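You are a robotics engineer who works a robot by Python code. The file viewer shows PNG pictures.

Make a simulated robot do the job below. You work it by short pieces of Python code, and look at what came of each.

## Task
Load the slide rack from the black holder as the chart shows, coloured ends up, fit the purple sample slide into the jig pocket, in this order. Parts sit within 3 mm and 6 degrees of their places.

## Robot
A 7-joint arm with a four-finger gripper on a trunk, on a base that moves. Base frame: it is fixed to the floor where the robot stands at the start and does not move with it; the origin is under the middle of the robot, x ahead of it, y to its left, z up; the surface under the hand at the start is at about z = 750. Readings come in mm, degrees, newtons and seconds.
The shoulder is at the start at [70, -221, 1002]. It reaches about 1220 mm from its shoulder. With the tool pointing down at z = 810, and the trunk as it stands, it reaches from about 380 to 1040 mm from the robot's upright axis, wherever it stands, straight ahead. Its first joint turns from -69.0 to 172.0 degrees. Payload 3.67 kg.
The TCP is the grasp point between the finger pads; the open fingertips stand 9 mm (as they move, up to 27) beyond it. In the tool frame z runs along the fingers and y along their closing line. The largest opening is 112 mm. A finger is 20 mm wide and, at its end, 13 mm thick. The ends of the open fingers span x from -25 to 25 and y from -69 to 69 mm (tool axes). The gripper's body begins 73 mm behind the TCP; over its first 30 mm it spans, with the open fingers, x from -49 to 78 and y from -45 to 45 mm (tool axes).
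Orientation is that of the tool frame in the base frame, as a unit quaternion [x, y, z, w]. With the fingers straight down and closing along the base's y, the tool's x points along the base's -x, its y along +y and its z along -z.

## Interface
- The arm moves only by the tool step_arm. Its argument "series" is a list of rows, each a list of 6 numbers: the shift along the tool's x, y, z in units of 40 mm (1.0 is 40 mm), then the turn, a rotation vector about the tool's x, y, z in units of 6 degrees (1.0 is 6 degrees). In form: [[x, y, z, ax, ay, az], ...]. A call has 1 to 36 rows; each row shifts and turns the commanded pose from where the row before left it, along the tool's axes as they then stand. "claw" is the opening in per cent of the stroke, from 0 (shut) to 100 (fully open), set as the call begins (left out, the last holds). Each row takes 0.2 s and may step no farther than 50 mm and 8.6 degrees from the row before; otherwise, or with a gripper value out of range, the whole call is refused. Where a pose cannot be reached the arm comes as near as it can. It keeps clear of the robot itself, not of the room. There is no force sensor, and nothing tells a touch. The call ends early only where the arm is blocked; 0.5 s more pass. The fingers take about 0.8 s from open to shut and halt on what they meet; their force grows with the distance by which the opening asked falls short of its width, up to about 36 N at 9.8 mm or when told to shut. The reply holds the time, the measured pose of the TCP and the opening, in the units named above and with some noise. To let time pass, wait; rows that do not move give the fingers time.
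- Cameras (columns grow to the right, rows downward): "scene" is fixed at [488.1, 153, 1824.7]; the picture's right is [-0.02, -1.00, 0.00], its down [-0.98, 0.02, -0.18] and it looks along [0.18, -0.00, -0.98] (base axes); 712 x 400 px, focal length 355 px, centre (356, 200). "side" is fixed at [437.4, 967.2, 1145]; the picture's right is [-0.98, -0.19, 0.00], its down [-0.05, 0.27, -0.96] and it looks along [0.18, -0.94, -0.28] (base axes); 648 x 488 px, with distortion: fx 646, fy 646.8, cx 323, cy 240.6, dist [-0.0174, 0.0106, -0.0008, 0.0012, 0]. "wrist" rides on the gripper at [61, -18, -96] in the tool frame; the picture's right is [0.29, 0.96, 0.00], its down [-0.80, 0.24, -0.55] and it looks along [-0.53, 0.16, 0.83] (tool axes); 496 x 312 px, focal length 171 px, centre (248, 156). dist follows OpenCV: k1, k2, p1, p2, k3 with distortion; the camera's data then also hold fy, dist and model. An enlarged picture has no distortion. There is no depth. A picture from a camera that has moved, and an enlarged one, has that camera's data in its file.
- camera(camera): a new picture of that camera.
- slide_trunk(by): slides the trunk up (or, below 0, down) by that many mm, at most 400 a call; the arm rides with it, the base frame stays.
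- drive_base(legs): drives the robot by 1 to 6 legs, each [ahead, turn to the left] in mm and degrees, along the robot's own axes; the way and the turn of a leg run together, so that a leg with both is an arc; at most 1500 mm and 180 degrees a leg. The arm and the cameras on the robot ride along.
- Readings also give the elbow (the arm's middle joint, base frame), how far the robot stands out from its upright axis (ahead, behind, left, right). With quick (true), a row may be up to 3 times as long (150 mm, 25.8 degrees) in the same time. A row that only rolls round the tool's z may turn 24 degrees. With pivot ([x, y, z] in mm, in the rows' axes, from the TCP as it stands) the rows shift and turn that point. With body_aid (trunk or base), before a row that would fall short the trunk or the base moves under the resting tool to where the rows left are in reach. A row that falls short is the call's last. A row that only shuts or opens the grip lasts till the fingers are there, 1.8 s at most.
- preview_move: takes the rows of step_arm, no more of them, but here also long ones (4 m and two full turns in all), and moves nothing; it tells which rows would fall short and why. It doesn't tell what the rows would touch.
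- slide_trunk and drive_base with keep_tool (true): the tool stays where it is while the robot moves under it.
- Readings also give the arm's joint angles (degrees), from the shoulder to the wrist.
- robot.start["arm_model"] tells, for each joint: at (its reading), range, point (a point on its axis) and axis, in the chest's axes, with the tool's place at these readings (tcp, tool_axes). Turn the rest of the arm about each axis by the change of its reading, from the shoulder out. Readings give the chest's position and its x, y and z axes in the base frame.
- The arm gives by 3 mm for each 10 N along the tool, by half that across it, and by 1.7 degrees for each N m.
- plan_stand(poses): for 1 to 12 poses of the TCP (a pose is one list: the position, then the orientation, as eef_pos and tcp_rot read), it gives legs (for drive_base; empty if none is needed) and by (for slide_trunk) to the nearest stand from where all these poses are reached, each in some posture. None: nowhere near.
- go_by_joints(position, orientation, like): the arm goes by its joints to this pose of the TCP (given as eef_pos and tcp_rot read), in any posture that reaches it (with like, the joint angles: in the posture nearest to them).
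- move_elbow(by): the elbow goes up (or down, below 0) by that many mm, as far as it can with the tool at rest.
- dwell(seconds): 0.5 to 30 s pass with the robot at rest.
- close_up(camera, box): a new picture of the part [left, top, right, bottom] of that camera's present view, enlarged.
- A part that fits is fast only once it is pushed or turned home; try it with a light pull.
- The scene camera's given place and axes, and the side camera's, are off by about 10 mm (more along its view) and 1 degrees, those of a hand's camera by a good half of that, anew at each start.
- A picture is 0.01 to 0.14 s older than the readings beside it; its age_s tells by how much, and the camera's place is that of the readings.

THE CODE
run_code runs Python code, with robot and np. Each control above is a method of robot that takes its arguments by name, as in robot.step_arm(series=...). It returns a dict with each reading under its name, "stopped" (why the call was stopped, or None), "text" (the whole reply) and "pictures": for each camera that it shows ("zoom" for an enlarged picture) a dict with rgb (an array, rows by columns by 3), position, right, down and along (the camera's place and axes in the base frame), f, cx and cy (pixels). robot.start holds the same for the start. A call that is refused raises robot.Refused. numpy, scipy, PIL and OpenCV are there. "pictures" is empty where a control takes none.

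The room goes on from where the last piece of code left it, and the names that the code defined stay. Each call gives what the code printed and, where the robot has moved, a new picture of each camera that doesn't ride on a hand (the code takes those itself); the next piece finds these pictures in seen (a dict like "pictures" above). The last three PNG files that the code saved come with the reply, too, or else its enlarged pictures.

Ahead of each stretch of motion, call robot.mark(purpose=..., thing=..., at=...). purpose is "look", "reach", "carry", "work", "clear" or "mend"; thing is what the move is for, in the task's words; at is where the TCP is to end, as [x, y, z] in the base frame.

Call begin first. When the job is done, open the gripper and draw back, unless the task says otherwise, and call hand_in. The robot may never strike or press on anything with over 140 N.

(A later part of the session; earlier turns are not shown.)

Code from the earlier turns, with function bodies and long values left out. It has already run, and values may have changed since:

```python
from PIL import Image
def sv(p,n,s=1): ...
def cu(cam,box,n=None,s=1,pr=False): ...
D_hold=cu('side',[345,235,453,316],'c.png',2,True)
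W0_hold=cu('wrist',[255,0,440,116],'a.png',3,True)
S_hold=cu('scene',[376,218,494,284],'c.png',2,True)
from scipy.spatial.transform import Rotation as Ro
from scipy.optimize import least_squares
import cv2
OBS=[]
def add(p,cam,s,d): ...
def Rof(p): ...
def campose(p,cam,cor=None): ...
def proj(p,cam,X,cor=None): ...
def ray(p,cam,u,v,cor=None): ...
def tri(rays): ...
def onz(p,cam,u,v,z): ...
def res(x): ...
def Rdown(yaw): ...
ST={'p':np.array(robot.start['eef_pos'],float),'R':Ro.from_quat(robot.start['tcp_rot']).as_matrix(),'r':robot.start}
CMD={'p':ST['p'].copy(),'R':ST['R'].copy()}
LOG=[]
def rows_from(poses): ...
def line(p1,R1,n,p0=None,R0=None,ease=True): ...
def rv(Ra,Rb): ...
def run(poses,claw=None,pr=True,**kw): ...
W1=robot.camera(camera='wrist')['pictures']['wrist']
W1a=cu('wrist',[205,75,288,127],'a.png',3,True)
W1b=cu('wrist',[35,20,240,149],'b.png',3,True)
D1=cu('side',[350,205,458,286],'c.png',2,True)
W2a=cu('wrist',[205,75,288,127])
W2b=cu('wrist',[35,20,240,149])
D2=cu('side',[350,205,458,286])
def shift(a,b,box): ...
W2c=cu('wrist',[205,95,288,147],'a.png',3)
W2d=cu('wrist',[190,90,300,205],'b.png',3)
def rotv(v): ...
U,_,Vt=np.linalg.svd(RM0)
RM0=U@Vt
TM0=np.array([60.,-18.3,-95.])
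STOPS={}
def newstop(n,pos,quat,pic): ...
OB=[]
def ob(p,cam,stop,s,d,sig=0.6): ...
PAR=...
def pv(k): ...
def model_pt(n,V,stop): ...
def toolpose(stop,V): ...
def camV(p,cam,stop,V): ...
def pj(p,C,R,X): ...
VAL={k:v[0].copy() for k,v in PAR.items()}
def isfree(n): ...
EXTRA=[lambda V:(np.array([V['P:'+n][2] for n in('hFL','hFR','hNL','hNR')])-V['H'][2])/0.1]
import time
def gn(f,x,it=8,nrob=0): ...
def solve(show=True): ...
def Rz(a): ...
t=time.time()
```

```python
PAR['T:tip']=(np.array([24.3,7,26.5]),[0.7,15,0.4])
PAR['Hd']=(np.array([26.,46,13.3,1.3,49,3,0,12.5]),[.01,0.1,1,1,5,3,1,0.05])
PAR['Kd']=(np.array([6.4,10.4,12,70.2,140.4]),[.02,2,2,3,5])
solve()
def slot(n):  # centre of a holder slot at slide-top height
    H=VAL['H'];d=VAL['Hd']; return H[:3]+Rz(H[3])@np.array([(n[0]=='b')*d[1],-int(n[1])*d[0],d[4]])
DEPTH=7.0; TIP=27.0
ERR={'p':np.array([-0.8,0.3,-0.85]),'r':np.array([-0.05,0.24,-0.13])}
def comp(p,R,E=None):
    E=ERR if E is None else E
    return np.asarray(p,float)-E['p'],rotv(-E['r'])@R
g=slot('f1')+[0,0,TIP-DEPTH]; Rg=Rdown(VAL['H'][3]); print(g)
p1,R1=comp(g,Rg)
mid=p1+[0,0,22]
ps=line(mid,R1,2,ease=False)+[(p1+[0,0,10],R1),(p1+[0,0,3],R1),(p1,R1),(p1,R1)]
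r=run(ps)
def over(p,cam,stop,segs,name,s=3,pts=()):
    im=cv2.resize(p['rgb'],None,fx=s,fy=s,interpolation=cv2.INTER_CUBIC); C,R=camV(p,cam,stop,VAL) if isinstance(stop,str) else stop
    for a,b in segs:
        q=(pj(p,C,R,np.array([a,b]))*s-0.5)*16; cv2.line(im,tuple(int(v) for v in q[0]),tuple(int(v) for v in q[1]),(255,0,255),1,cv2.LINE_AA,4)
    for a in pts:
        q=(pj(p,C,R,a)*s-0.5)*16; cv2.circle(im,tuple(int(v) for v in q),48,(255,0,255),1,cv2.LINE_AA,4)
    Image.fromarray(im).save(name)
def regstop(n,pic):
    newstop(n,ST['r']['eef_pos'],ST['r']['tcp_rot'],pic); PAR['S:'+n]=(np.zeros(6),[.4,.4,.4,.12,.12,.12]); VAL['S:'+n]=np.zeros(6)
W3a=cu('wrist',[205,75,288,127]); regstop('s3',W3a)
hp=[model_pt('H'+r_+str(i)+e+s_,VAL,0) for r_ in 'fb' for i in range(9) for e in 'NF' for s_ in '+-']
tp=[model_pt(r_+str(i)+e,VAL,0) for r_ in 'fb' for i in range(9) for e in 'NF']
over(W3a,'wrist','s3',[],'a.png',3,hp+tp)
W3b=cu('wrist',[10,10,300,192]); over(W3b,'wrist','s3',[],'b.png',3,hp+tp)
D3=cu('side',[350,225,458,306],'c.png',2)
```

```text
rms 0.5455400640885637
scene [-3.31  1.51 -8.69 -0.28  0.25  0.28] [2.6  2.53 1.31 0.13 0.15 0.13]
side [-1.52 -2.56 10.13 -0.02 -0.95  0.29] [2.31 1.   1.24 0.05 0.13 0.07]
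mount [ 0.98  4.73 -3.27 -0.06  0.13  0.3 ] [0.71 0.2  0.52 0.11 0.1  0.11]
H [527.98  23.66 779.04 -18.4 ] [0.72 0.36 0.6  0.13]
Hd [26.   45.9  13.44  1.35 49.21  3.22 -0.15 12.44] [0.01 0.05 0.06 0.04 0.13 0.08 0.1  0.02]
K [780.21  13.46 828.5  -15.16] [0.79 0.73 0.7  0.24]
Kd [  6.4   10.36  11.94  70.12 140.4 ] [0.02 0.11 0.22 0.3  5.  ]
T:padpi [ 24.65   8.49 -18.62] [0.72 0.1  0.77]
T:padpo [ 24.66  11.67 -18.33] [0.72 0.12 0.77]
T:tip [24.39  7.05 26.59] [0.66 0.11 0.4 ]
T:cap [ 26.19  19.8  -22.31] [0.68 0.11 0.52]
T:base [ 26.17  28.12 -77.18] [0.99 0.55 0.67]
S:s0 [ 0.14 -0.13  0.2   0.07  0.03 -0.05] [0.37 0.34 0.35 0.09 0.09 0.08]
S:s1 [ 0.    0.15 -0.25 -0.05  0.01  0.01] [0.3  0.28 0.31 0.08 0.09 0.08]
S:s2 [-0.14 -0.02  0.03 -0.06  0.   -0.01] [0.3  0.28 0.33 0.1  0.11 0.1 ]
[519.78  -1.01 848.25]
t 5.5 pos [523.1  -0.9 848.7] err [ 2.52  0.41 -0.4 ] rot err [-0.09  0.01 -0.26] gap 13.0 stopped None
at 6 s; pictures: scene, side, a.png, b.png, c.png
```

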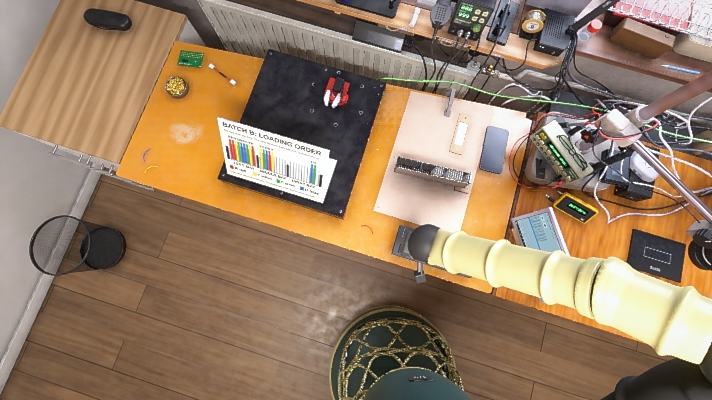

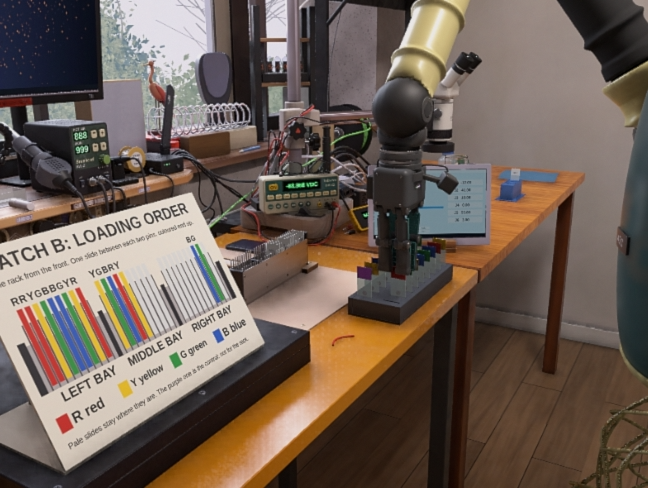

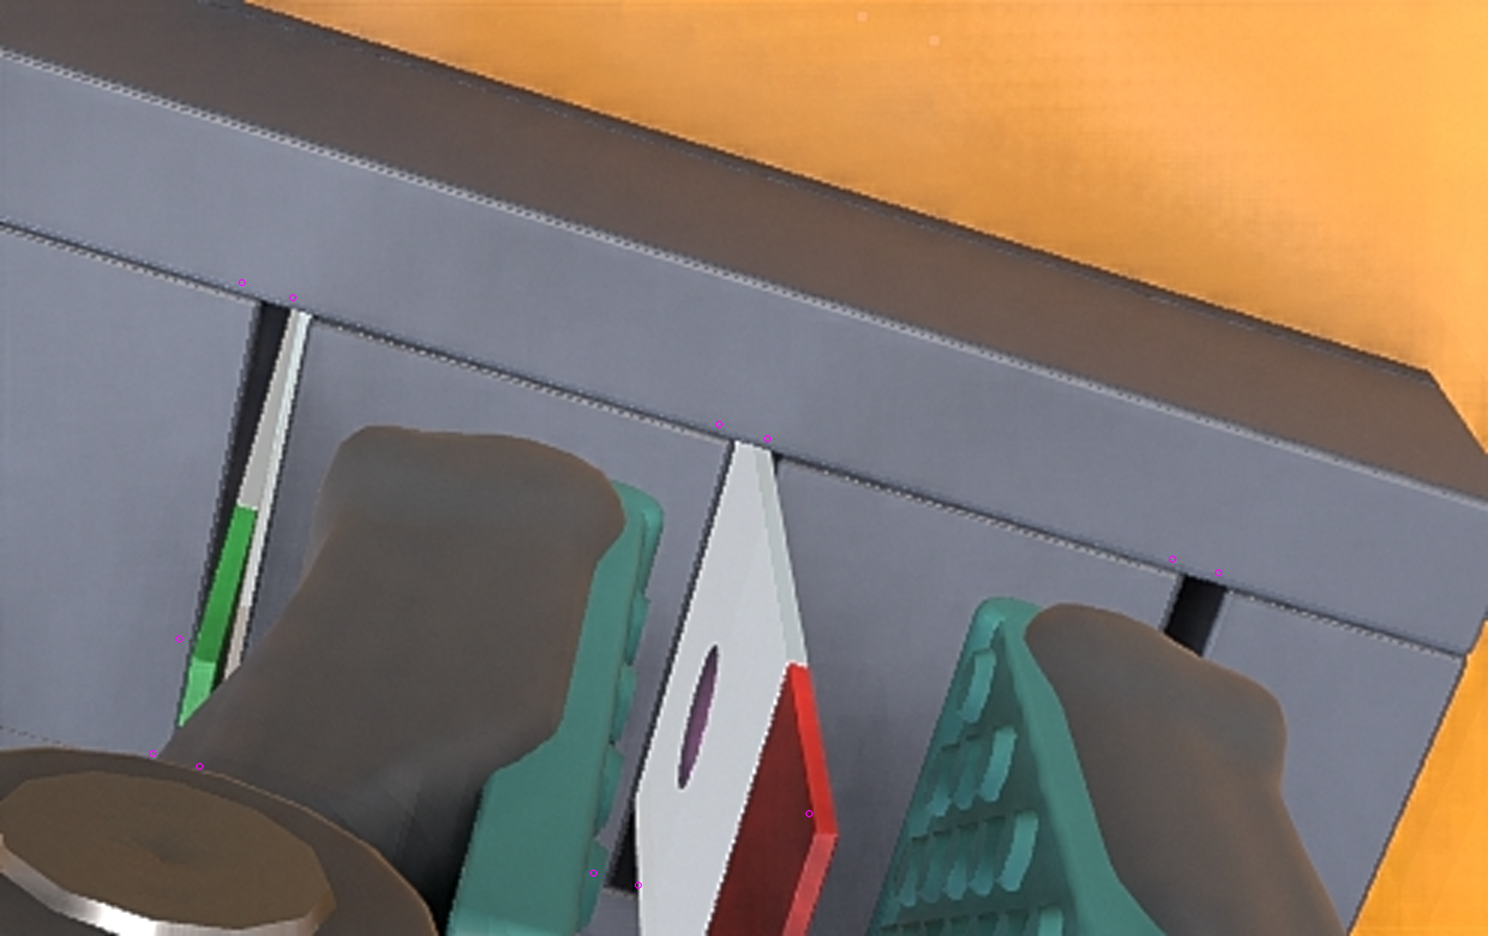

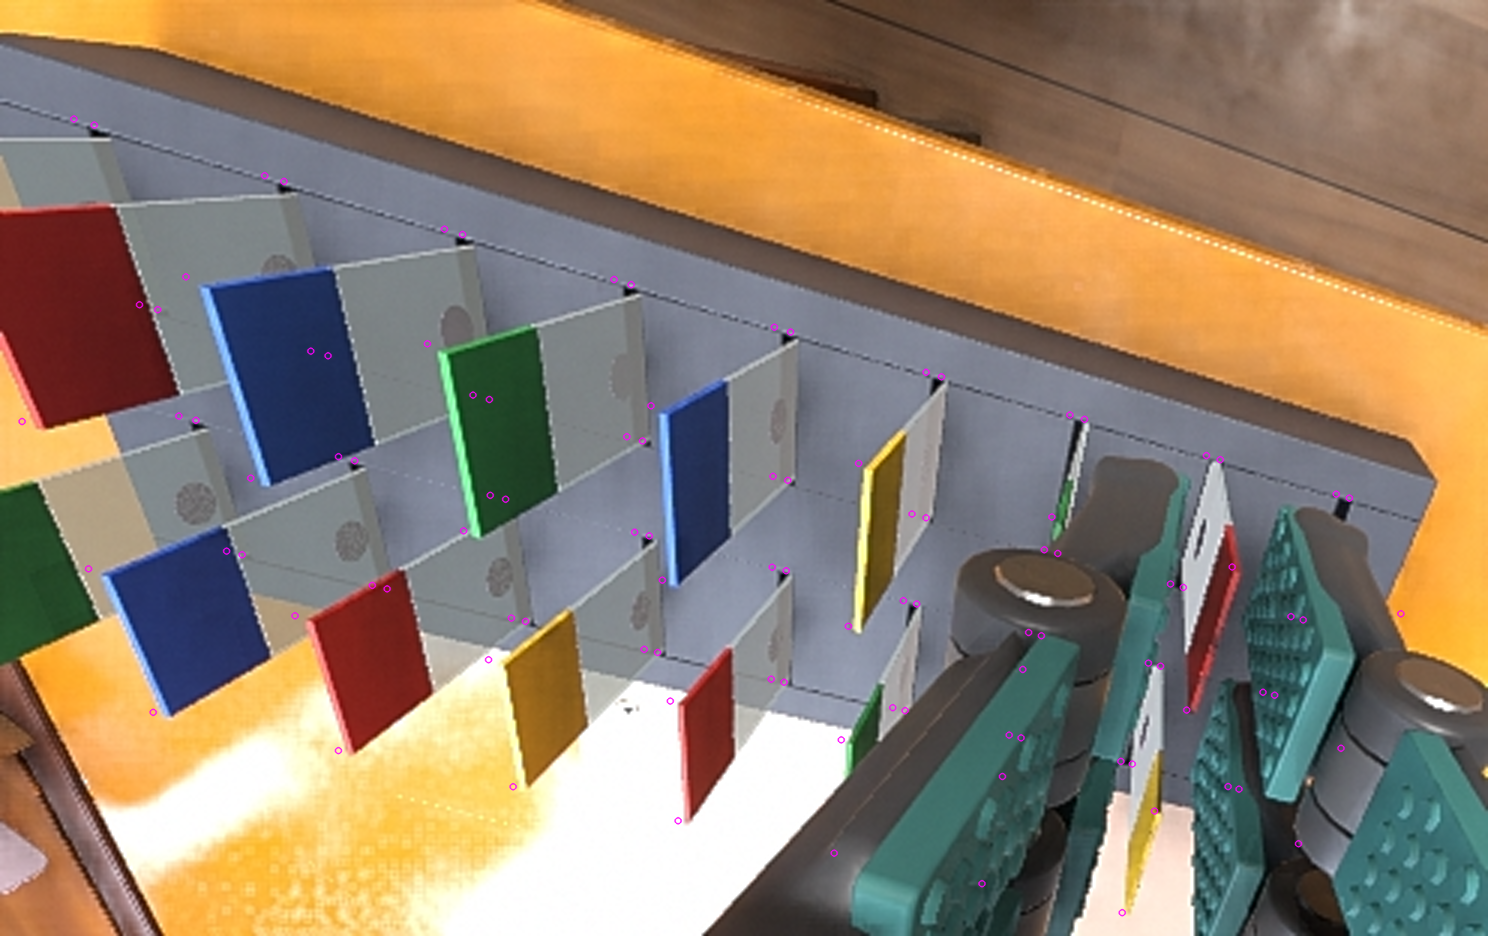

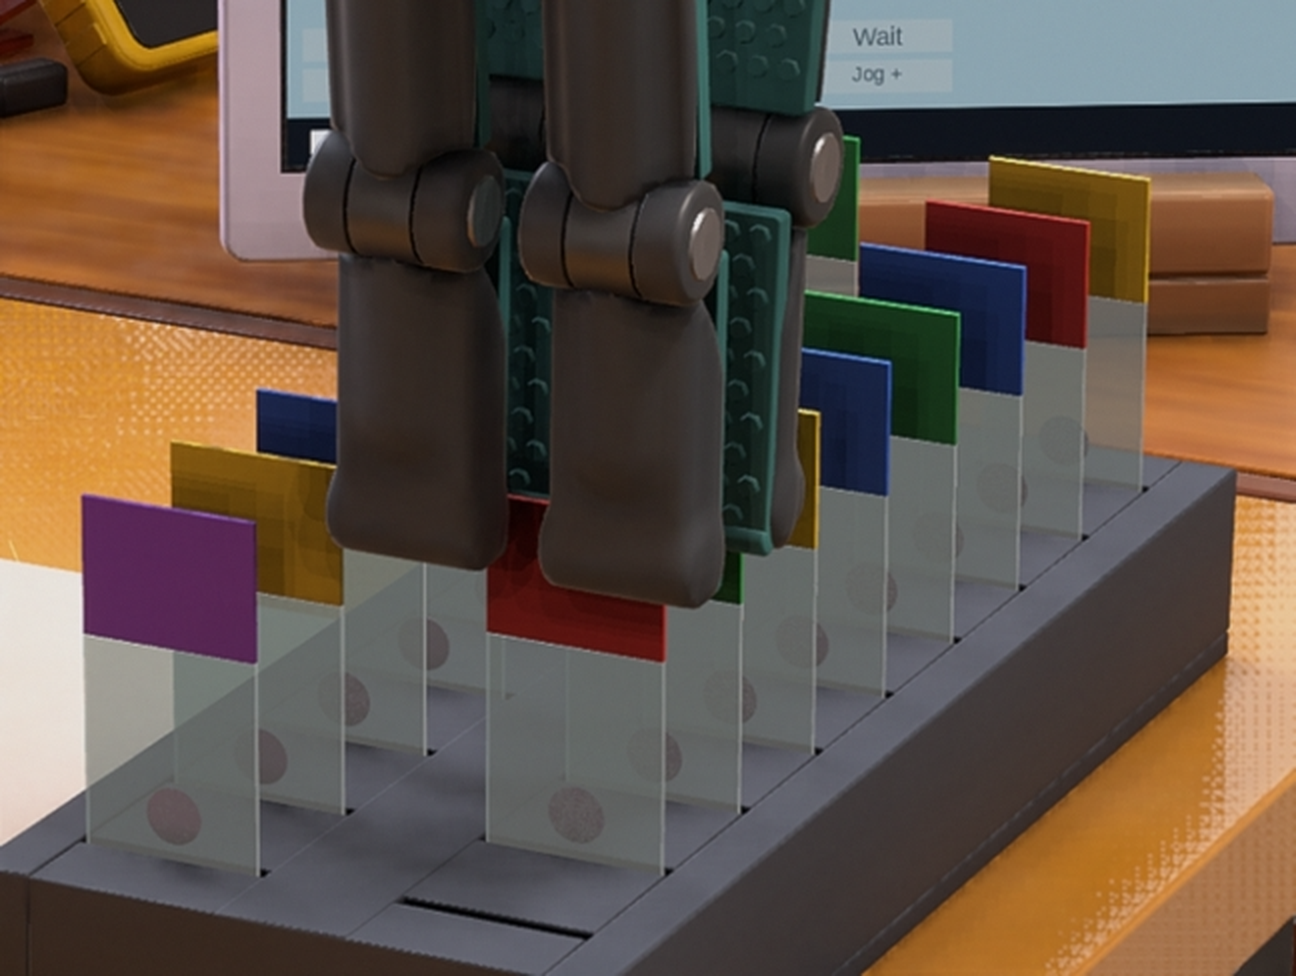

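```python
print(ST['r']['text'])
def dwell(s=0.5):
    r=robot.dwell(seconds=s); ST['p']=np.array(r['eef_pos'],float); ST['R']=Ro.from_quat(r['tcp_rot']).as_matrix(); ST['r']=r
    print('t',r['clock'],'pos',ST['p'],'err',ST['p']-CMD['p'],'rot err',rv(ST['R'],CMD['R']),'gap',r['finger_gap']); return r
r=dwell(); print(r['text'])
W4a=cu('wrist',[205,75,288,127]); regstop('s4',W4a); print(W3a['position'],W4a['position'])
print(shift(W3a,W4a,(220,130,290,260)))
over(W4a,'wrist','s4',[],'a.png',3,hp+tp)
W4b=cu('wrist',[10,10,300,192]); over(W4b,'wrist','s4',[],'b.png',3,hp+tp)
D4=cu('side',[350,225,458,306]); print(shift(D3,D4,(170,70,360,270)))
```

```text
clock: 5.5
eef_pos: [523.1, -0.9, 848.7]
tcp_rot: [0.161, 0.987, 0.0, 0.002]
finger_gap: 13.0
joint angles: [147.8, 10.1, 38.0, 127.7, -44.6, -39.7, 85.6]
elbow: [369.5, -292.4, 1423.4]
joints allow a turn about the tool's z of: [140.0, -280.0]
trunk travel left (down, up): [-450.0, 390.0]
robot x, y, heading: [0.1, -3.3, 0.0]
stands out: [584.0, 280.0, 300.0, 382.0]
chest position: [-0.2, 0.1, 1001.7]
chest axes: [[1.0, 0.0, -0.0004], [0.0, 1.0, 0.0005], [0.0004, -0.0005, 1.0]]
t 6.0 pos [523.   -0.8 848.8] err [ 2.42  0.51 -0.3 ] rot err [-0.1  -0.1  -0.26] gap 13.0
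clock: 6.0
eef_pos: [523.0, -0.8, 848.8]
tcp_rot: [0.161, 0.987, 0.0, 0.003]
finger_gap: 13.0
joint angles: [147.8, 10.1, 38.0, 127.7, -44.6, -39.6, 85.6]
elbow: [369.5, -292.4, 1423.4]
trunk travel left (down, up): [-450.0, 390.0]
robot x, y, heading: [0.1, -3.3, 0.0]
stands out: [584.0, 280.0, 300.0, 382.0]
chest position: [-0.5, 0.4, 1001.7]
chest axes: [[1.0, 0.0, -0.0001], [0.0, 1.0, 0.0002], [0.0001, -0.0002, 1.0]]
[460.    0.8 944.1] [459.9   0.9 944.2]
(array([-1.14, -0.06], dtype=float32), 0.977105975151062)
(array([ 0.51, -0.34], dtype=float32), 0.9693301320075989)
at 6 s; pictures: scene, side, a.png, b.png
```

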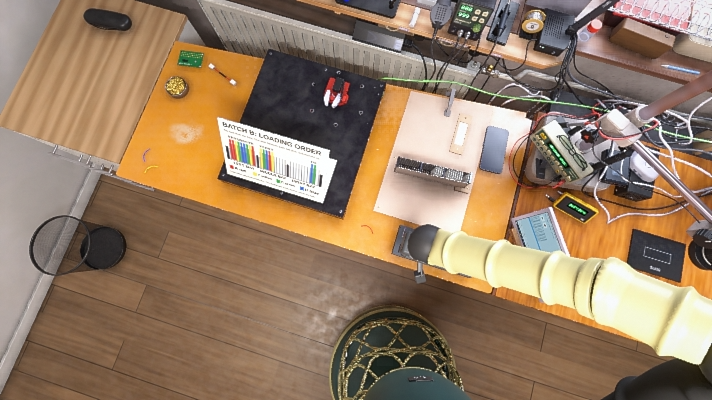

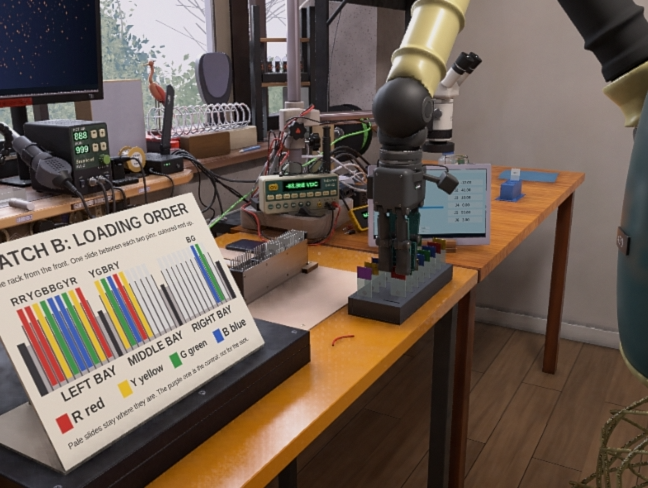

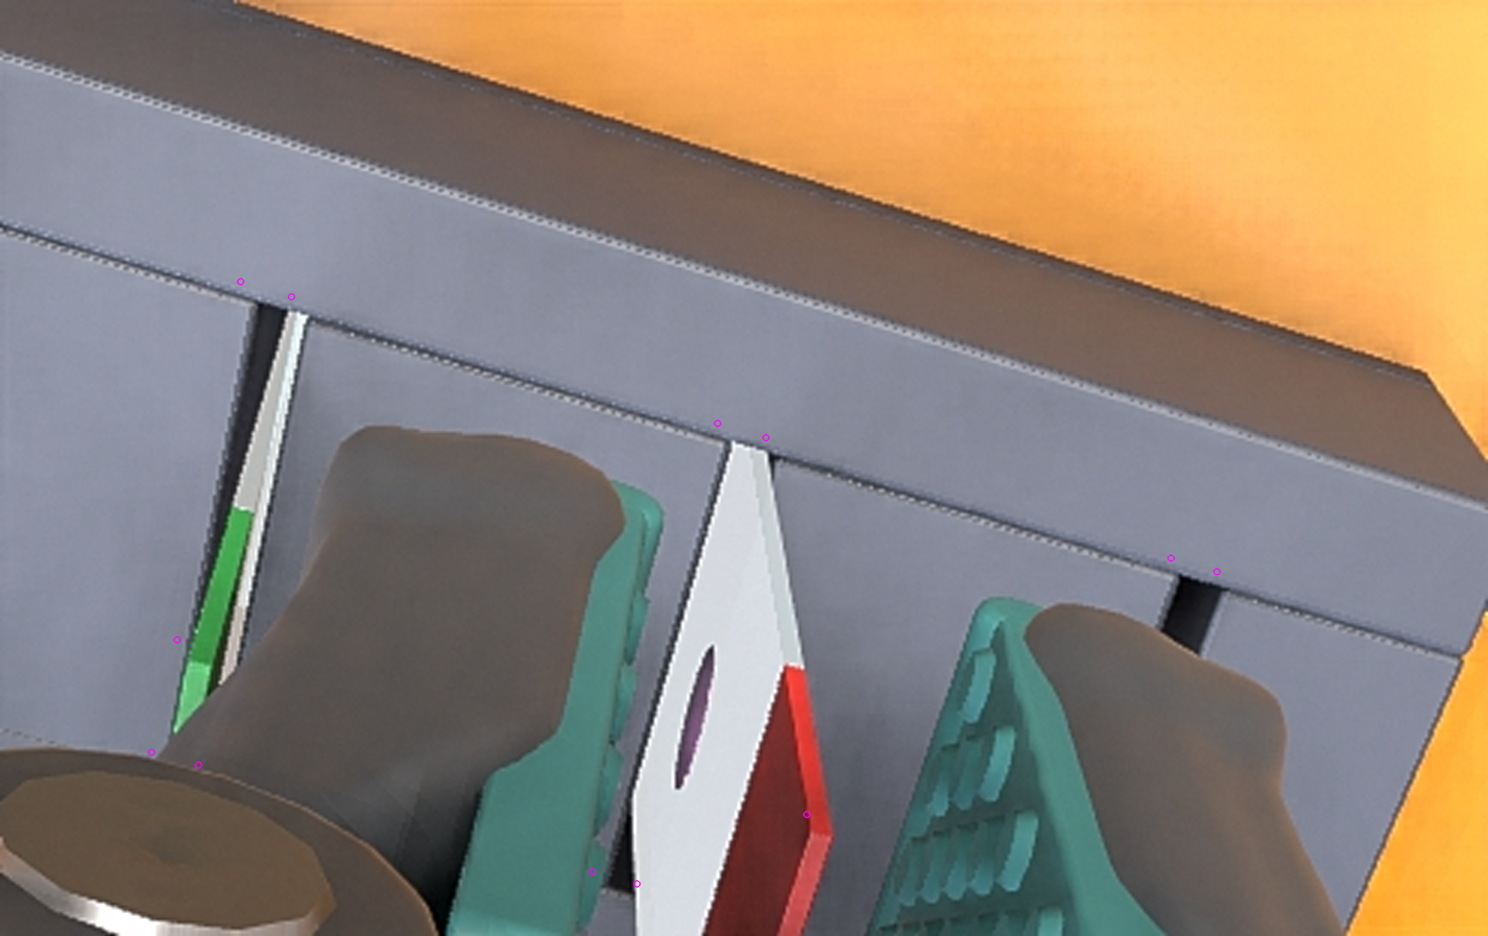

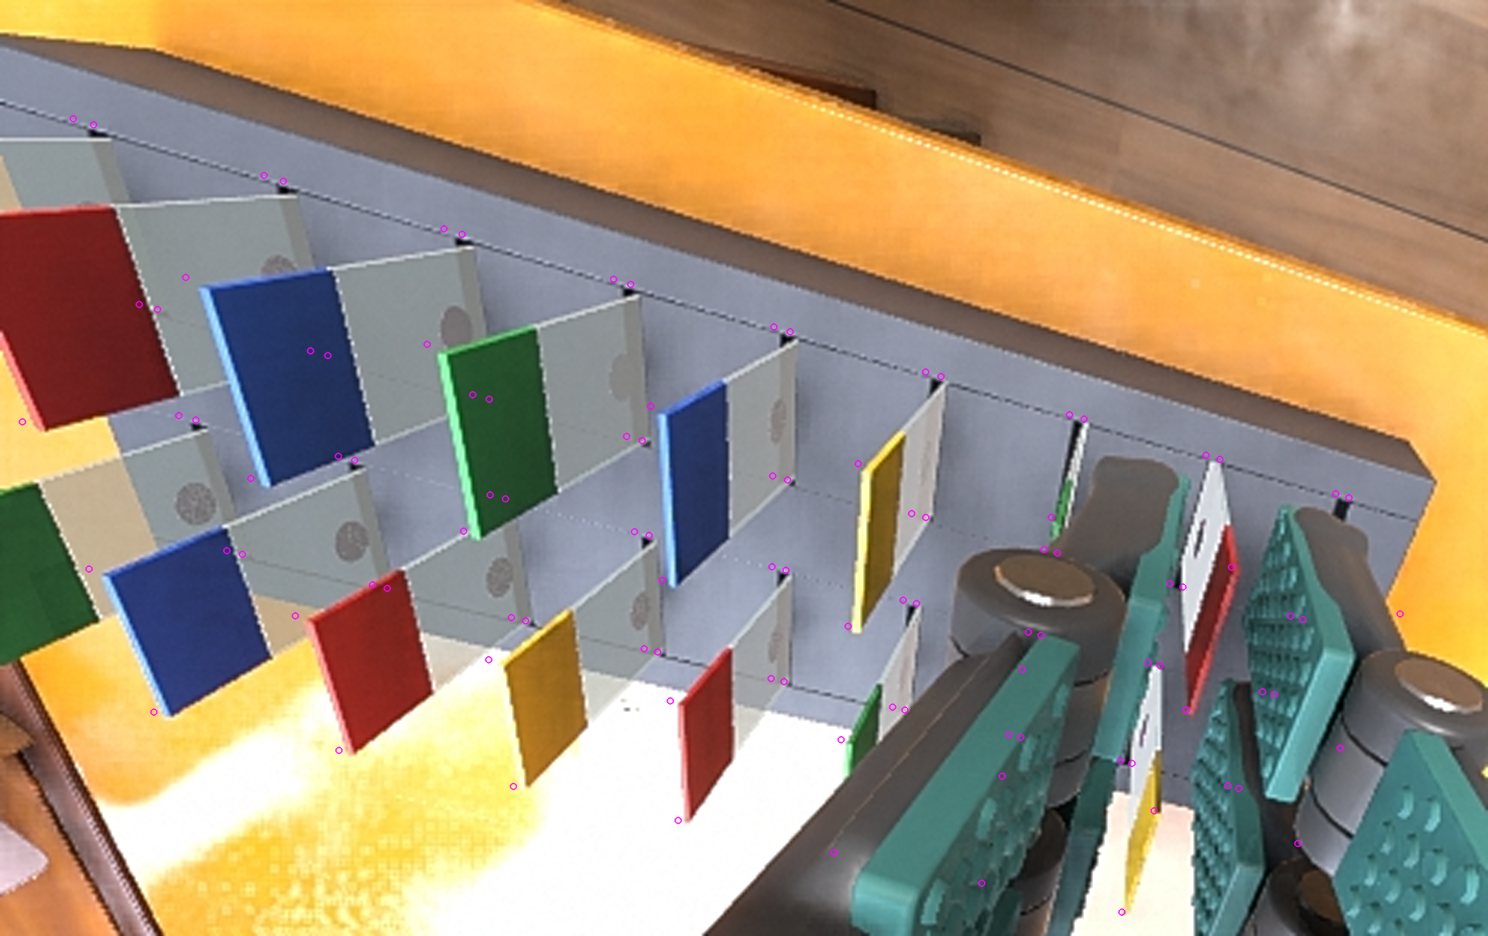

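```python
ob(W4a,'wrist','s4',3,{'Hf2N-':(256,302),'Hf2N+':(309,317),'Hf1N-':(727,442),'Hf1N+':(776,457),'Hf0N-':(1177,576),'Hf0N+':(1223,590),'Hf1F-':(603,887),'f2N':(199,662),'f1N':(820,834)},0.6)
ob(W4b,'wrist','s4',3,{'f6N':(206,288),'f6F':(264,485),'f5N':(443,354),'f5F':(476,538),'f4N':(663,416),'f4F':(674,586),'f3N':(866,473),'f3F':(856,631),'f7F':(38,430),'b7N':(108,577),'b7F':(166,715),'b6N':(312,622),'b6F':(350,753),'b5N':(505,665),'b5F':(525,787),'b4N':(682,705),'b4F':(687,821),'f1F':(1191,711),'b1F':(1129,912),
 'Hf8N-':(88,128),'Hf7N-':(276,184),'Hf6N-':(454,237),'Hf5N-':(622,287),'Hf4N-':(780,335),'Hf3N-':(931,379),'hNL':(1436,481)},0.5)
ob(D3,'side','s3',2,{'T:tip-':(768,552),'T:cap+':(705,243),'T:cap-':(825,167)},1.0)
ob(W3a,'wrist','s3',3,{'Hf2N-':(259,301),'Hf2N+':(312,316),'Hf1N-':(731,441),'Hf1N+':(780,456),'Hf0N-':(1181,575),'Hf0N+':(1227,589),'Hf1F-':(607,886),'f2N':(203,660),'f1N':(824,833)},0.6)
ob(W3b,'wrist','s3',3,{'f6N':(206,287),'f6F':(265,484),'f5N':(443,353),'f5F':(477,537),'b7N':(108,577),'b7F':(167,715),'b5N':(505,665),'b5F':(526,787),'hNL':(1437,481)},0.5)
SS=[.9,.9,.9,.15,.15,.15]
for s_ in STOPS: PAR['S:'+s_]=(np.zeros(6),SS)
def regstop(n,pic):
    newstop(n,ST['r']['eef_pos'],ST['r']['tcp_rot'],pic); PAR['S:'+n]=(np.zeros(6),SS); VAL['S:'+n]=np.zeros(6); STOPS[n]['cmd']=(CMD['p'].copy(),CMD['R'].copy())
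PAR['nom']=(np.zeros(6),[2,2,2,.3,.3,.3]); VAL['nom']=np.zeros(6)
def camread(V):
    r=[]
    for n,s in STOPS.items():
        if 'S:'+n not in V: continue
        pp,RR=toolpose(n,V); r+=list((pp+RR@(TM0+V['nom'][:3])-s['cp'])/1.0)+list(rv(RR@RM0@rotv(V['nom'][3:]),s['cR'])/0.12)
    return np.array(r)
EXTRA.append(camread)
STOPS['s0']['cmd']=(np.array(robot.start['eef_pos']),Ro.from_quat(robot.start['tcp_rot']).as_matrix())
for n in('s1','s2'): STOPS[n]['cmd']=LOG[0][:2]
for n in('s3','s4'): STOPS[n]['cmd']=LOG[1][:2]
solve()
for n,s in STOPS.items():
    pp,RR=toolpose(n,VAL); print(n,pp,'true-cmd',pp-s['cmd'][0],rv(RR,s['cmd'][1]))
pp,RR=toolpose('s4',VAL); print('slot top in tool',RR.T@(slot('f1')-pp),'rot',rv(RR,Rdown(VAL['H'][3])))
```

```text
rms 0.6146902628502884
scene [-3.37  1.29 -8.55 -0.25  0.24  0.29] [2.59 2.52 1.3  0.13 0.15 0.14]
side [-2.17 -2.02 10.06 -0.   -0.95  0.32] [2.37 1.02 1.24 0.05 0.13 0.07]
mount [ 1.04  4.54 -3.47 -0.14  0.18  0.32] [0.7  0.18 0.47 0.09 0.1  0.11]
H [528.76  24.02 778.91 -18.4 ] [0.76 0.46 0.62 0.13]
Hd [26.   45.93 13.47  1.38 49.15  3.15 -0.23 12.42] [0.01 0.05 0.04 0.02 0.1  0.06 0.08 0.02]
K [780.91  13.76 828.45 -15.17] [0.83 0.8  0.72 0.24]
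Kd [  6.4   10.35  11.95  70.12 140.4 ] [0.02 0.11 0.22 0.3  5.  ]
T:padpi [ 24.41   8.54 -18.42] [0.73 0.1  0.74]
T:padpo [ 24.42  11.74 -18.13] [0.73 0.11 0.74]
T:tip [24.29  7.08 26.58] [0.66 0.11 0.4 ]
T:cap [ 25.93  19.9  -22.13] [0.68 0.1  0.47]
T:base [ 25.89  28.39 -77.23] [0.99 0.54 0.64]
S:s0 [ 0.73 -0.43 -0.39  0.11  0.09 -0.06] [0.6  0.52 0.54 0.09 0.09 0.08]
S:s1 [ 0.5   0.52 -0.53 -0.07  0.01  0.  ] [0.42 0.41 0.42 0.07 0.08 0.07]
S:s2 [ 0.28  0.36 -0.44 -0.1  -0.05 -0.  ] [0.44 0.42 0.5  0.1  0.1  0.09]
S:s3 [-0.62 -0.24  0.57 -0.03 -0.02 -0.01] [0.42 0.41 0.42 0.07 0.08 0.07]
S:s4 [-0.71 -0.2   0.67  0.05  0.02  0.01] [0.42 0.41 0.42 0.07 0.08 0.07]
nom [-0.5  -0.05  0.21  0.02  0.02 -0.01] [0.58 0.58 0.58 0.08 0.08 0.08]
s0 [ 586.43 -246.63 1102.61] true-cmd [ 0.73 -0.43 -0.39] [ 0.11  0.09 -0.06]
s1 [521.4   -0.78 903.57] true-cmd [-0.42  1.11 -1.43] [-0.14  0.26 -0.12]
s2 [521.38  -1.44 903.66] true-cmd [-0.43  0.45 -1.34] [-0.06  0.17 -0.13]
s3 [522.48  -1.14 849.27] true-cmd [1.9  0.16 0.17] [-0.11 -0.   -0.27]
s4 [522.29  -1.   849.47] true-cmd [1.71 0.31 0.37] [-0.05 -0.08 -0.25]
slot top in tool [ 1.87 -0.26 21.4 ] rot [-0.   -0.32 -0.12]
at 6 s; pictures: none, as the robot has not moved
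```

```python
g=slot('f1')+[0,0,TIP-DEPTH]; Rg=Rdown(VAL['H'][3])
d=g-pp; dR=Rg@RR.T
ps=[(CMD['p']+d,dR@CMD['R'])]
r=run(ps)
W5a=cu('wrist',[205,75,288,127],'a.png',3); regstop('s5',W5a); print(shift(W4a,W5a,(60,85,125,135)),shift(W4a,W5a,(220,130,290,200)))
W5b=cu('wrist',[10,10,300,192],'b.png',3)
```

```text
t 6.6 pos [520.9  -1.4 847.3] err [ 2.06 -0.44 -0.39] rot err [-0.03  0.03  0.09] gap 13.0 stopped None
(array([ 4.81, 15.67], dtype=float32), 0.9342172145843506) (array([ 4.01, 16.44], dtype=float32), 0.9662111401557922)
at 7 s; pictures: scene, side, a.png, b.png
```

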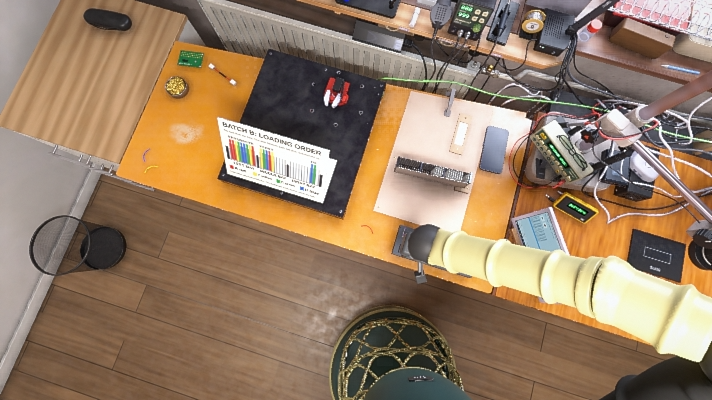

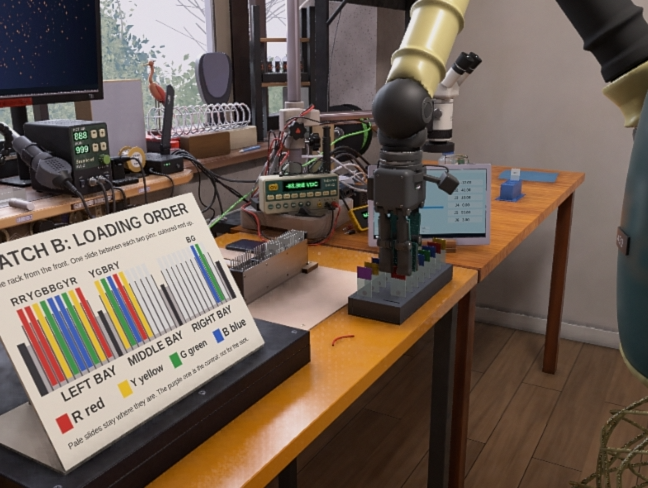

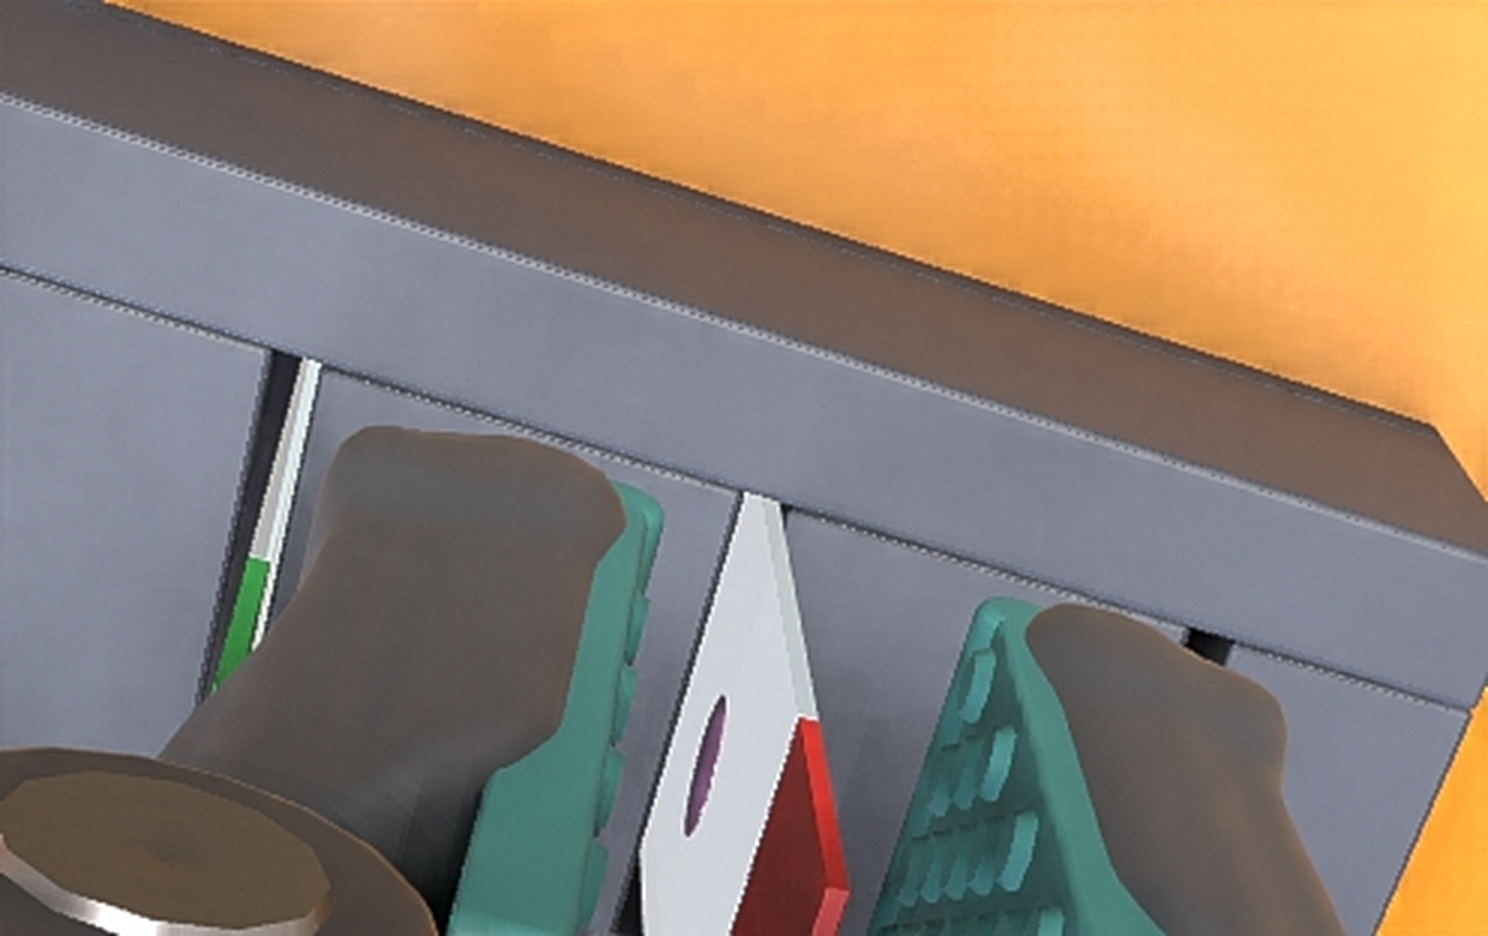

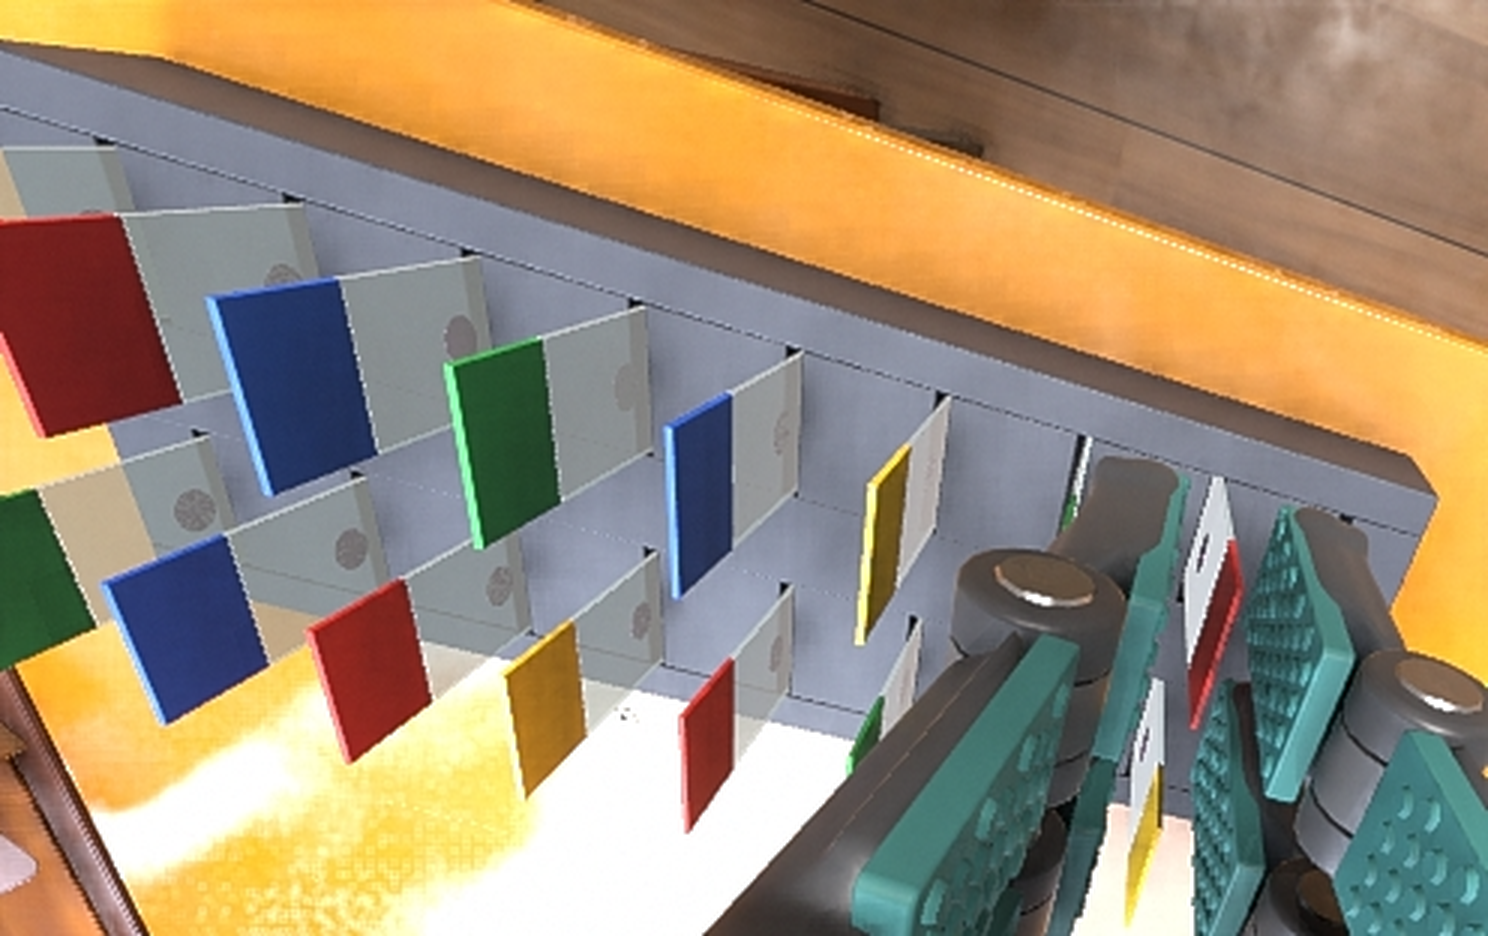

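```python
from scipy.ndimage import map_coordinates, gaussian_filter
COL={'b0':'P','b1':'Y','b2':'B','b3':'G','b4':'R','b5':'Y','b6':'R','b7':'B','b8':'G','f1':'R','f2':'G','f3':'Y','f4':'B','f5':'G','f6':'B','f7':'R','f8':'Y'}
INH=set(COL)
def chans(p):
    if '_ch' not in p:
        a=gaussian_filter(p['rgb'].astype(float),(0.6,0.6,0)); R,G,B=a[...,0],a[...,1],a[...,2]
        p['_ch']={'R':R-np.maximum(G,B),'G':G-np.maximum(R,B),'B':B-np.maximum(R,G),'Y':np.minimum(R,G)-B,'P':np.minimum(R,B)-G,'dark':-a.mean(2),'lit':a.mean(2),'hold':B-R}
    return p['_ch']
def rawuv(p,uv): return (uv-[p['cx'],p['cy']])*170.9/p['f']+[248,156]
GM_OPEN=[np.array([(221,102),(224,98),(240,100),(243,104),(238,130),(224,193),(215,197),(200,226),(254,238),(246,212),(240,196),(241,146),(249,135),(258,107),(270,107),(279,114),(280,134),(298,137),(306,146),(304,158),(342,230),(375,232),(400,262),(430,312),(0,312),(0,275),(60,232),(95,200),(146,187),(195,134),(196,118),(212,114)],np.float32)]
def masked(p,uv,GM):
    q=rawuv(p,uv); return np.array([any(cv2.pointPolygonTest(g,(float(a),float(b)),True)>-1.5 for g in GM) for a,b in q],bool)
def seg(a,b,inside,ch,step=2.0,trim=0.8):
    a,b=np.asarray(a,float),np.asarray(b,float); L=np.linalg.norm(b-a); n=max(2,int(L/step)); t=np.linspace(trim/L,1-trim/L,n)
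    return [(a+(b-a)*k,(b-a)/L,np.asarray(inside,float)+(b-a)*(k-.5),ch) for k in t]
def Hw(q): return VAL['H'][:3]+Rz(VAL['H'][3])@np.asarray(q,float)
def labelbox(n):
    d=VAL['Hd']; x=(n[0]=='b')*d[1]+d[6]; y=-int(n[1])*d[0]; out=[]
    for dz in(0,-20):
        yy=y+0.85+(d[5]-0.85)*(d[4]+dz)/d[4]
        out+=[Hw([x+sx*12.55,yy+sy*0.56,d[4]+dz]) for sx in(-1,1) for sy in(-1,1)]
    return np.array(out)
def holder_samples(p,C,R,skip=()):
    S=[];d=VAL['Hd']; occ=[]
    for n in INH:
        b=labelbox(n); uv=pj(p,C,R,b).astype(np.float32); h=cv2.convexHull(uv,returnPoints=False).ravel()
        full=np.r_[b[:4],b[:4]-[0,0,d[4]]]; u2=pj(p,C,R,full).astype(np.float32); occ.append((n,cv2.convexHull(u2),np.linalg.norm(b.mean(0)-C)))
        if n in skip: continue
        for i in range(len(h)):
            a,c=b[h[i]],b[h[(i+1)%len(h)]]
            if np.linalg.norm(a-c)>5 and max(a[2],c[2])>b[0][2]-1: S+=[s+(n,) for s in seg(a,c,b.mean(0),COL[n],3,1.5)]
    for r_ in 'fb':
        for i in range(9):
            n=r_+str(i)
            if n in INH: continue
            c=[model_pt('H'+n+e,VAL,0) for e in('N-','N+','F+','F-')]; m=np.mean(c,0)
            for k in range(4): S+=[s+('',) for s in seg(c[k],c[(k+1)%4],m,'dark',2.5,0.9)]
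    c=[VAL['P:'+k] for k in('hNL','hNR','hFR','hFL')]; m=np.mean(c,0)
    for k in range(4): S+=[s+('',) for s in seg(c[k],c[(k+1)%4],m,'hold',5,3)]
    uv=pj(p,C,R,np.array([s[0] for s in S])); keep=[]
    for s,q in zip(S,uv):
        ds=np.linalg.norm(s[0]-C)
        if not any(n!=s[4] and (s[4]=='' or dd<ds) and cv2.pointPolygonTest(h,(float(q[0]),float(q[1])),True)>-2 for n,h,dd in occ): keep.append(s[:4])
    return keep
def search(p,C,R,S,rng_mm,GM,thr=6):
    X=np.array([s[0] for s in S]);T=np.array([s[1] for s in S]);I=np.array([s[2] for s in S])
    z=((X-C)@R)[:,2]; uv=pj(p,C,R,X); t=pj(p,C,R,X+0.1*T)-uv; t/=np.linalg.norm(t,axis=1)[:,None]; n=np.c_[-t[:,1],t[:,0]]
    n*=np.sign(((uv-pj(p,C,R,I))*n).sum(1))[:,None]
    h,w=p['rgb'].shape[:2]; ok=(z>10)&(uv[:,0]>4)&(uv[:,0]<w-4)&(uv[:,1]>4)&(uv[:,1]<h-4)
    if GM is not None: ok&=~masked(p,uv,GM)
    out=[]; ch=chans(p)
    for i in np.where(ok)[0]:
        rg=max(1.5,rng_mm*p['f']/z[i]); k=np.arange(-rg-1,rg+1.01,0.25); pr=0
        for o in(-1,0,1):
            q=uv[i]+k[:,None]*n[i]+o*t[i]-0.5; pr=pr+map_coordinates(ch[S[i][3]],[q[:,1],q[:,0]],order=1,mode='nearest')/3
        g=pr[:-4]-pr[4:]; kk=k[2:-2]; j=np.argmax(g)
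        if g[j]<thr or j<2 or j>len(g)-3: continue
        lo,hi=max(0,j-5),min(len(g),j+6); ww=np.maximum(g[lo:hi]-0.5*g[j],0); out.append((X[i],n[i],uv[i]+n[i]*(ww@kk[lo:hi])/ww.sum()))
    return out
def tool2cam(pp,RR): m=VAL['mount']; return pp+RR@(TM0+m[:3]),RR@RM0@rotv(m[3:])
def fitpose(pics,sampler,p0,R0,GM,rngs=(2.0,1.0,0.5,0.35),sig=0.5,pri=(1.2,.2)):
    x=np.zeros(6); pose=lambda x:(p0+x[:3],rotv(x[3:])@R0)
    for rg in rngs:
        C,R=tool2cam(*pose(x)); M=[]
        for p in pics:
            m=search(p,C,R,sampler(p,C,R),rg,GM)
            if m: M.append((p,np.array([a[0] for a in m]),np.array([a[1] for a in m]),np.array([a[2] for a in m])))
        def f(x):
            C,R=tool2cam(*pose(x)); return np.concatenate([((pj(p,C,R,X)-Q)*N).sum(1)/sig for p,X,N,Q in M]+[x/np.repeat(pri,3)*3])
        nr=sum(len(m[1]) for m in M)
        for it in range(6):
            r=f(x); J=np.array([(f(x+1e-4*e)-r)/1e-4 for e in np.eye(6)]).T; w=np.ones(len(r)); sc=max(1.0,1.5*np.median(np.abs(r[:nr]))); w[:nr]=1/np.sqrt(1+(r[:nr]/sc)**2)
            x=x+np.linalg.lstsq(J*w[:,None],-r*w,rcond=None)[0]
    r=f(x)[:nr]*sig
    return pose(x)+({'n':nr,'med':round(float(np.median(np.abs(r))),2),'M':M,'x':x},)
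def showfit(pics,pp,RR,info,name,s=2):
    C,R=tool2cam(pp,RR); ims=[]
    for p in pics:
        im=cv2.resize(p['rgb'],None,fx=s,fy=s,interpolation=cv2.INTER_CUBIC)
        for q,X,N,Q in info['M']:
            if q is p:
                uv=pj(p,C,R,X); e=np.abs(((uv-Q)*N).sum(1))
                for a,ee in zip(uv,e): cv2.circle(im,tuple(int(v) for v in (a*s-.5)*16),24,(0,255,255) if ee<0.8 else (255,0,255),-1,cv2.LINE_AA,4)
        ims.append(im)
    Image.fromarray(np.vstack(ims)).save(name)
for st,pics in(('s1',[W1a,W1b]),('s4',[W4a,W4b]),('s5',[W5a,W5b])):
    pp,RR,info=fitpose(pics,holder_samples,STOPS[st]['p'],STOPS[st]['R'],GM_OPEN)
    print(st,info['n'],info['med'],info['x'],VAL['S:'+st],'slot in tool',RR.T@(slot('f1')-pp),'rot',rv(RR,Rdown(VAL['H'][3])),'true-cmd',pp-STOPS[st]['cmd'][0],rv(RR,STOPS[st]['cmd'][1]))
showfit(pics,pp,RR,info,'a.png')
```

```text
s1 317 0.29 [ 0.5   0.45 -0.81 -0.08 -0.09  0.  ] [ 0.5   0.52 -0.53 -0.07  0.01  0.  ] slot in tool [ 0.72  0.18 75.22] rot [-0.16  0.16 -0.13] true-cmd [-0.42  1.04 -1.71] [-0.16  0.16 -0.12]
s4 277 0.26 [-0.58 -0.21  0.28 -0.03 -0.08 -0.03] [-0.71 -0.2   0.67  0.05  0.02  0.01] slot in tool [ 2.04 -0.27 21.  ] rot [-0.09 -0.42 -0.16] true-cmd [ 1.85  0.3  -0.02] [-0.14 -0.18 -0.29]
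s5 260 0.26 [-0.22 -0.18  0.46 -0.05 -0.04 -0.03] [0. 0. 0. 0. 0. 0.] slot in tool [ 0.39  0.86 19.69] rot [-0.03  0.07  0.31] true-cmd [ 1.84 -0.62  0.07] [-0.09 -0.01  0.06]
at 7 s; pictures: a.png
```

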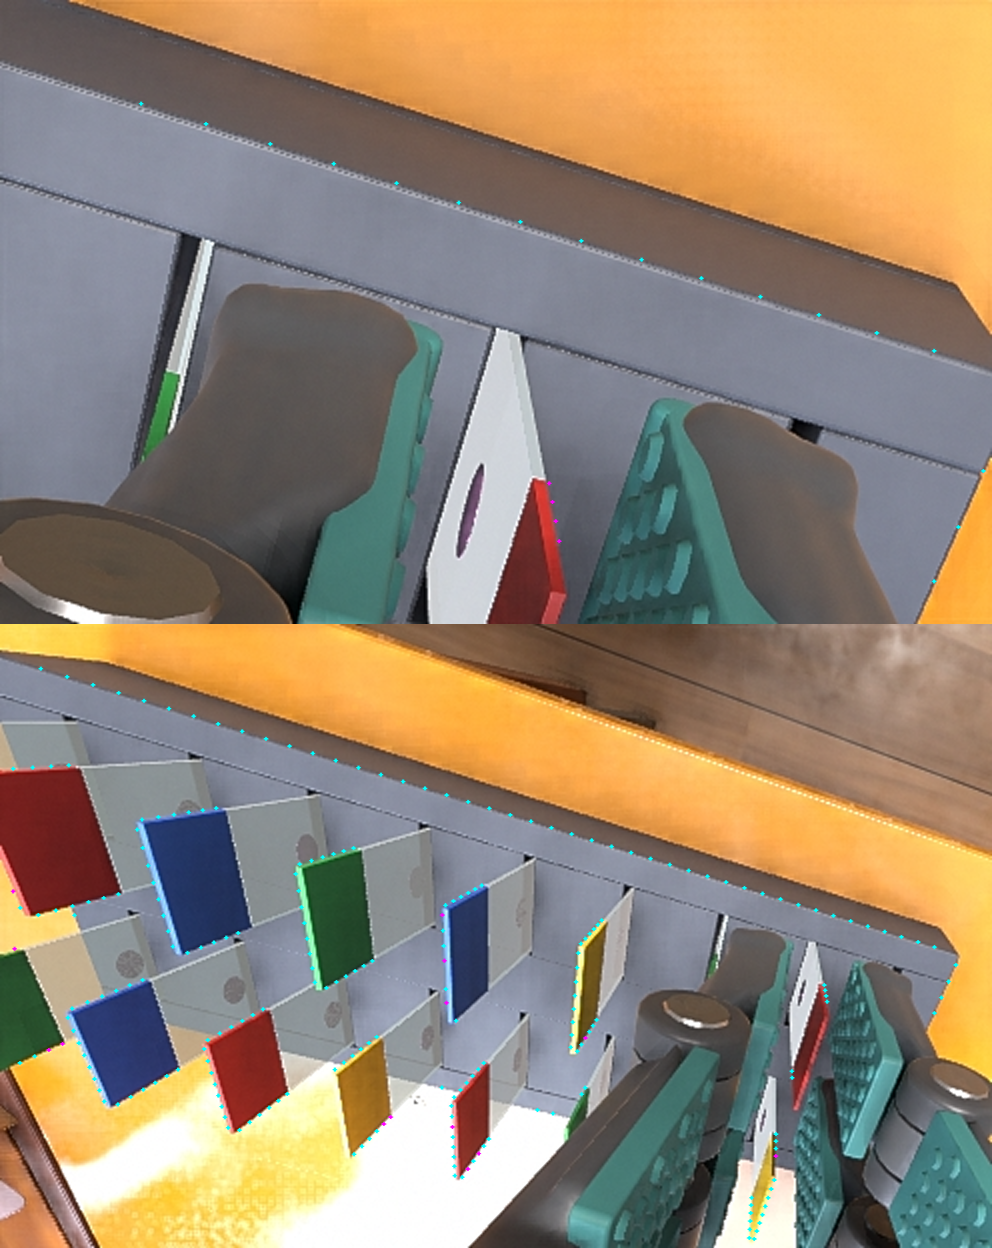

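```python
NS=[6]
def meas_holder(n,GM=GM_OPEN,skip=(),img=None,start=None):
    pics=[cu('wrist',[205,75,288,127]),cu('wrist',[10,10,260,167]),cu('wrist',[236,60,486,217])]
    p0,R0=(ST['p'],ST['R']) if start is None else start
    pp,RR,info=fitpose(pics,lambda p,C,R:holder_samples(p,C,R,skip),p0,R0,GM,rngs=(2.5,1.5,0.8,0.5,0.35))
    print('fit n',info['n'],'med',info['med'],'vs reading',info['x'],'| slot in tool',RR.T@(slot(n)-pp),'rot',rv(RR,Rdown(VAL['H'][3])),'| true-cmd',pp-CMD['p'],rv(RR,CMD['R']))
    if img: showfit(pics,pp,RR,info,img,1)
    ST['tp'],ST['tR']=pp,RR; ST['pics']=pics
    return pp,RR
pp,RR=meas_holder('f1'); print(ST['pics'][0]['position'],W5a['position'],shift(W5a,ST['pics'][0],(220,130,290,200)))
```

```text
fit n 248 med 0.29 vs reading [-0.27 -0.22  0.53 -0.02 -0.05 -0.03] | slot in tool [ 0.35  0.91 19.77] rot [-0.01  0.06  0.31] | true-cmd [ 1.79 -0.66  0.14] [-0.06 -0.02  0.06]
[458.6  -0.9 943.4] [458.6  -0.9 943.4] (array([0.  , 0.01], dtype=float32), 0.9990456104278564)
at 7 s; pictures: 056_zoom.png, 057_zoom.png, 058_zoom.png
```

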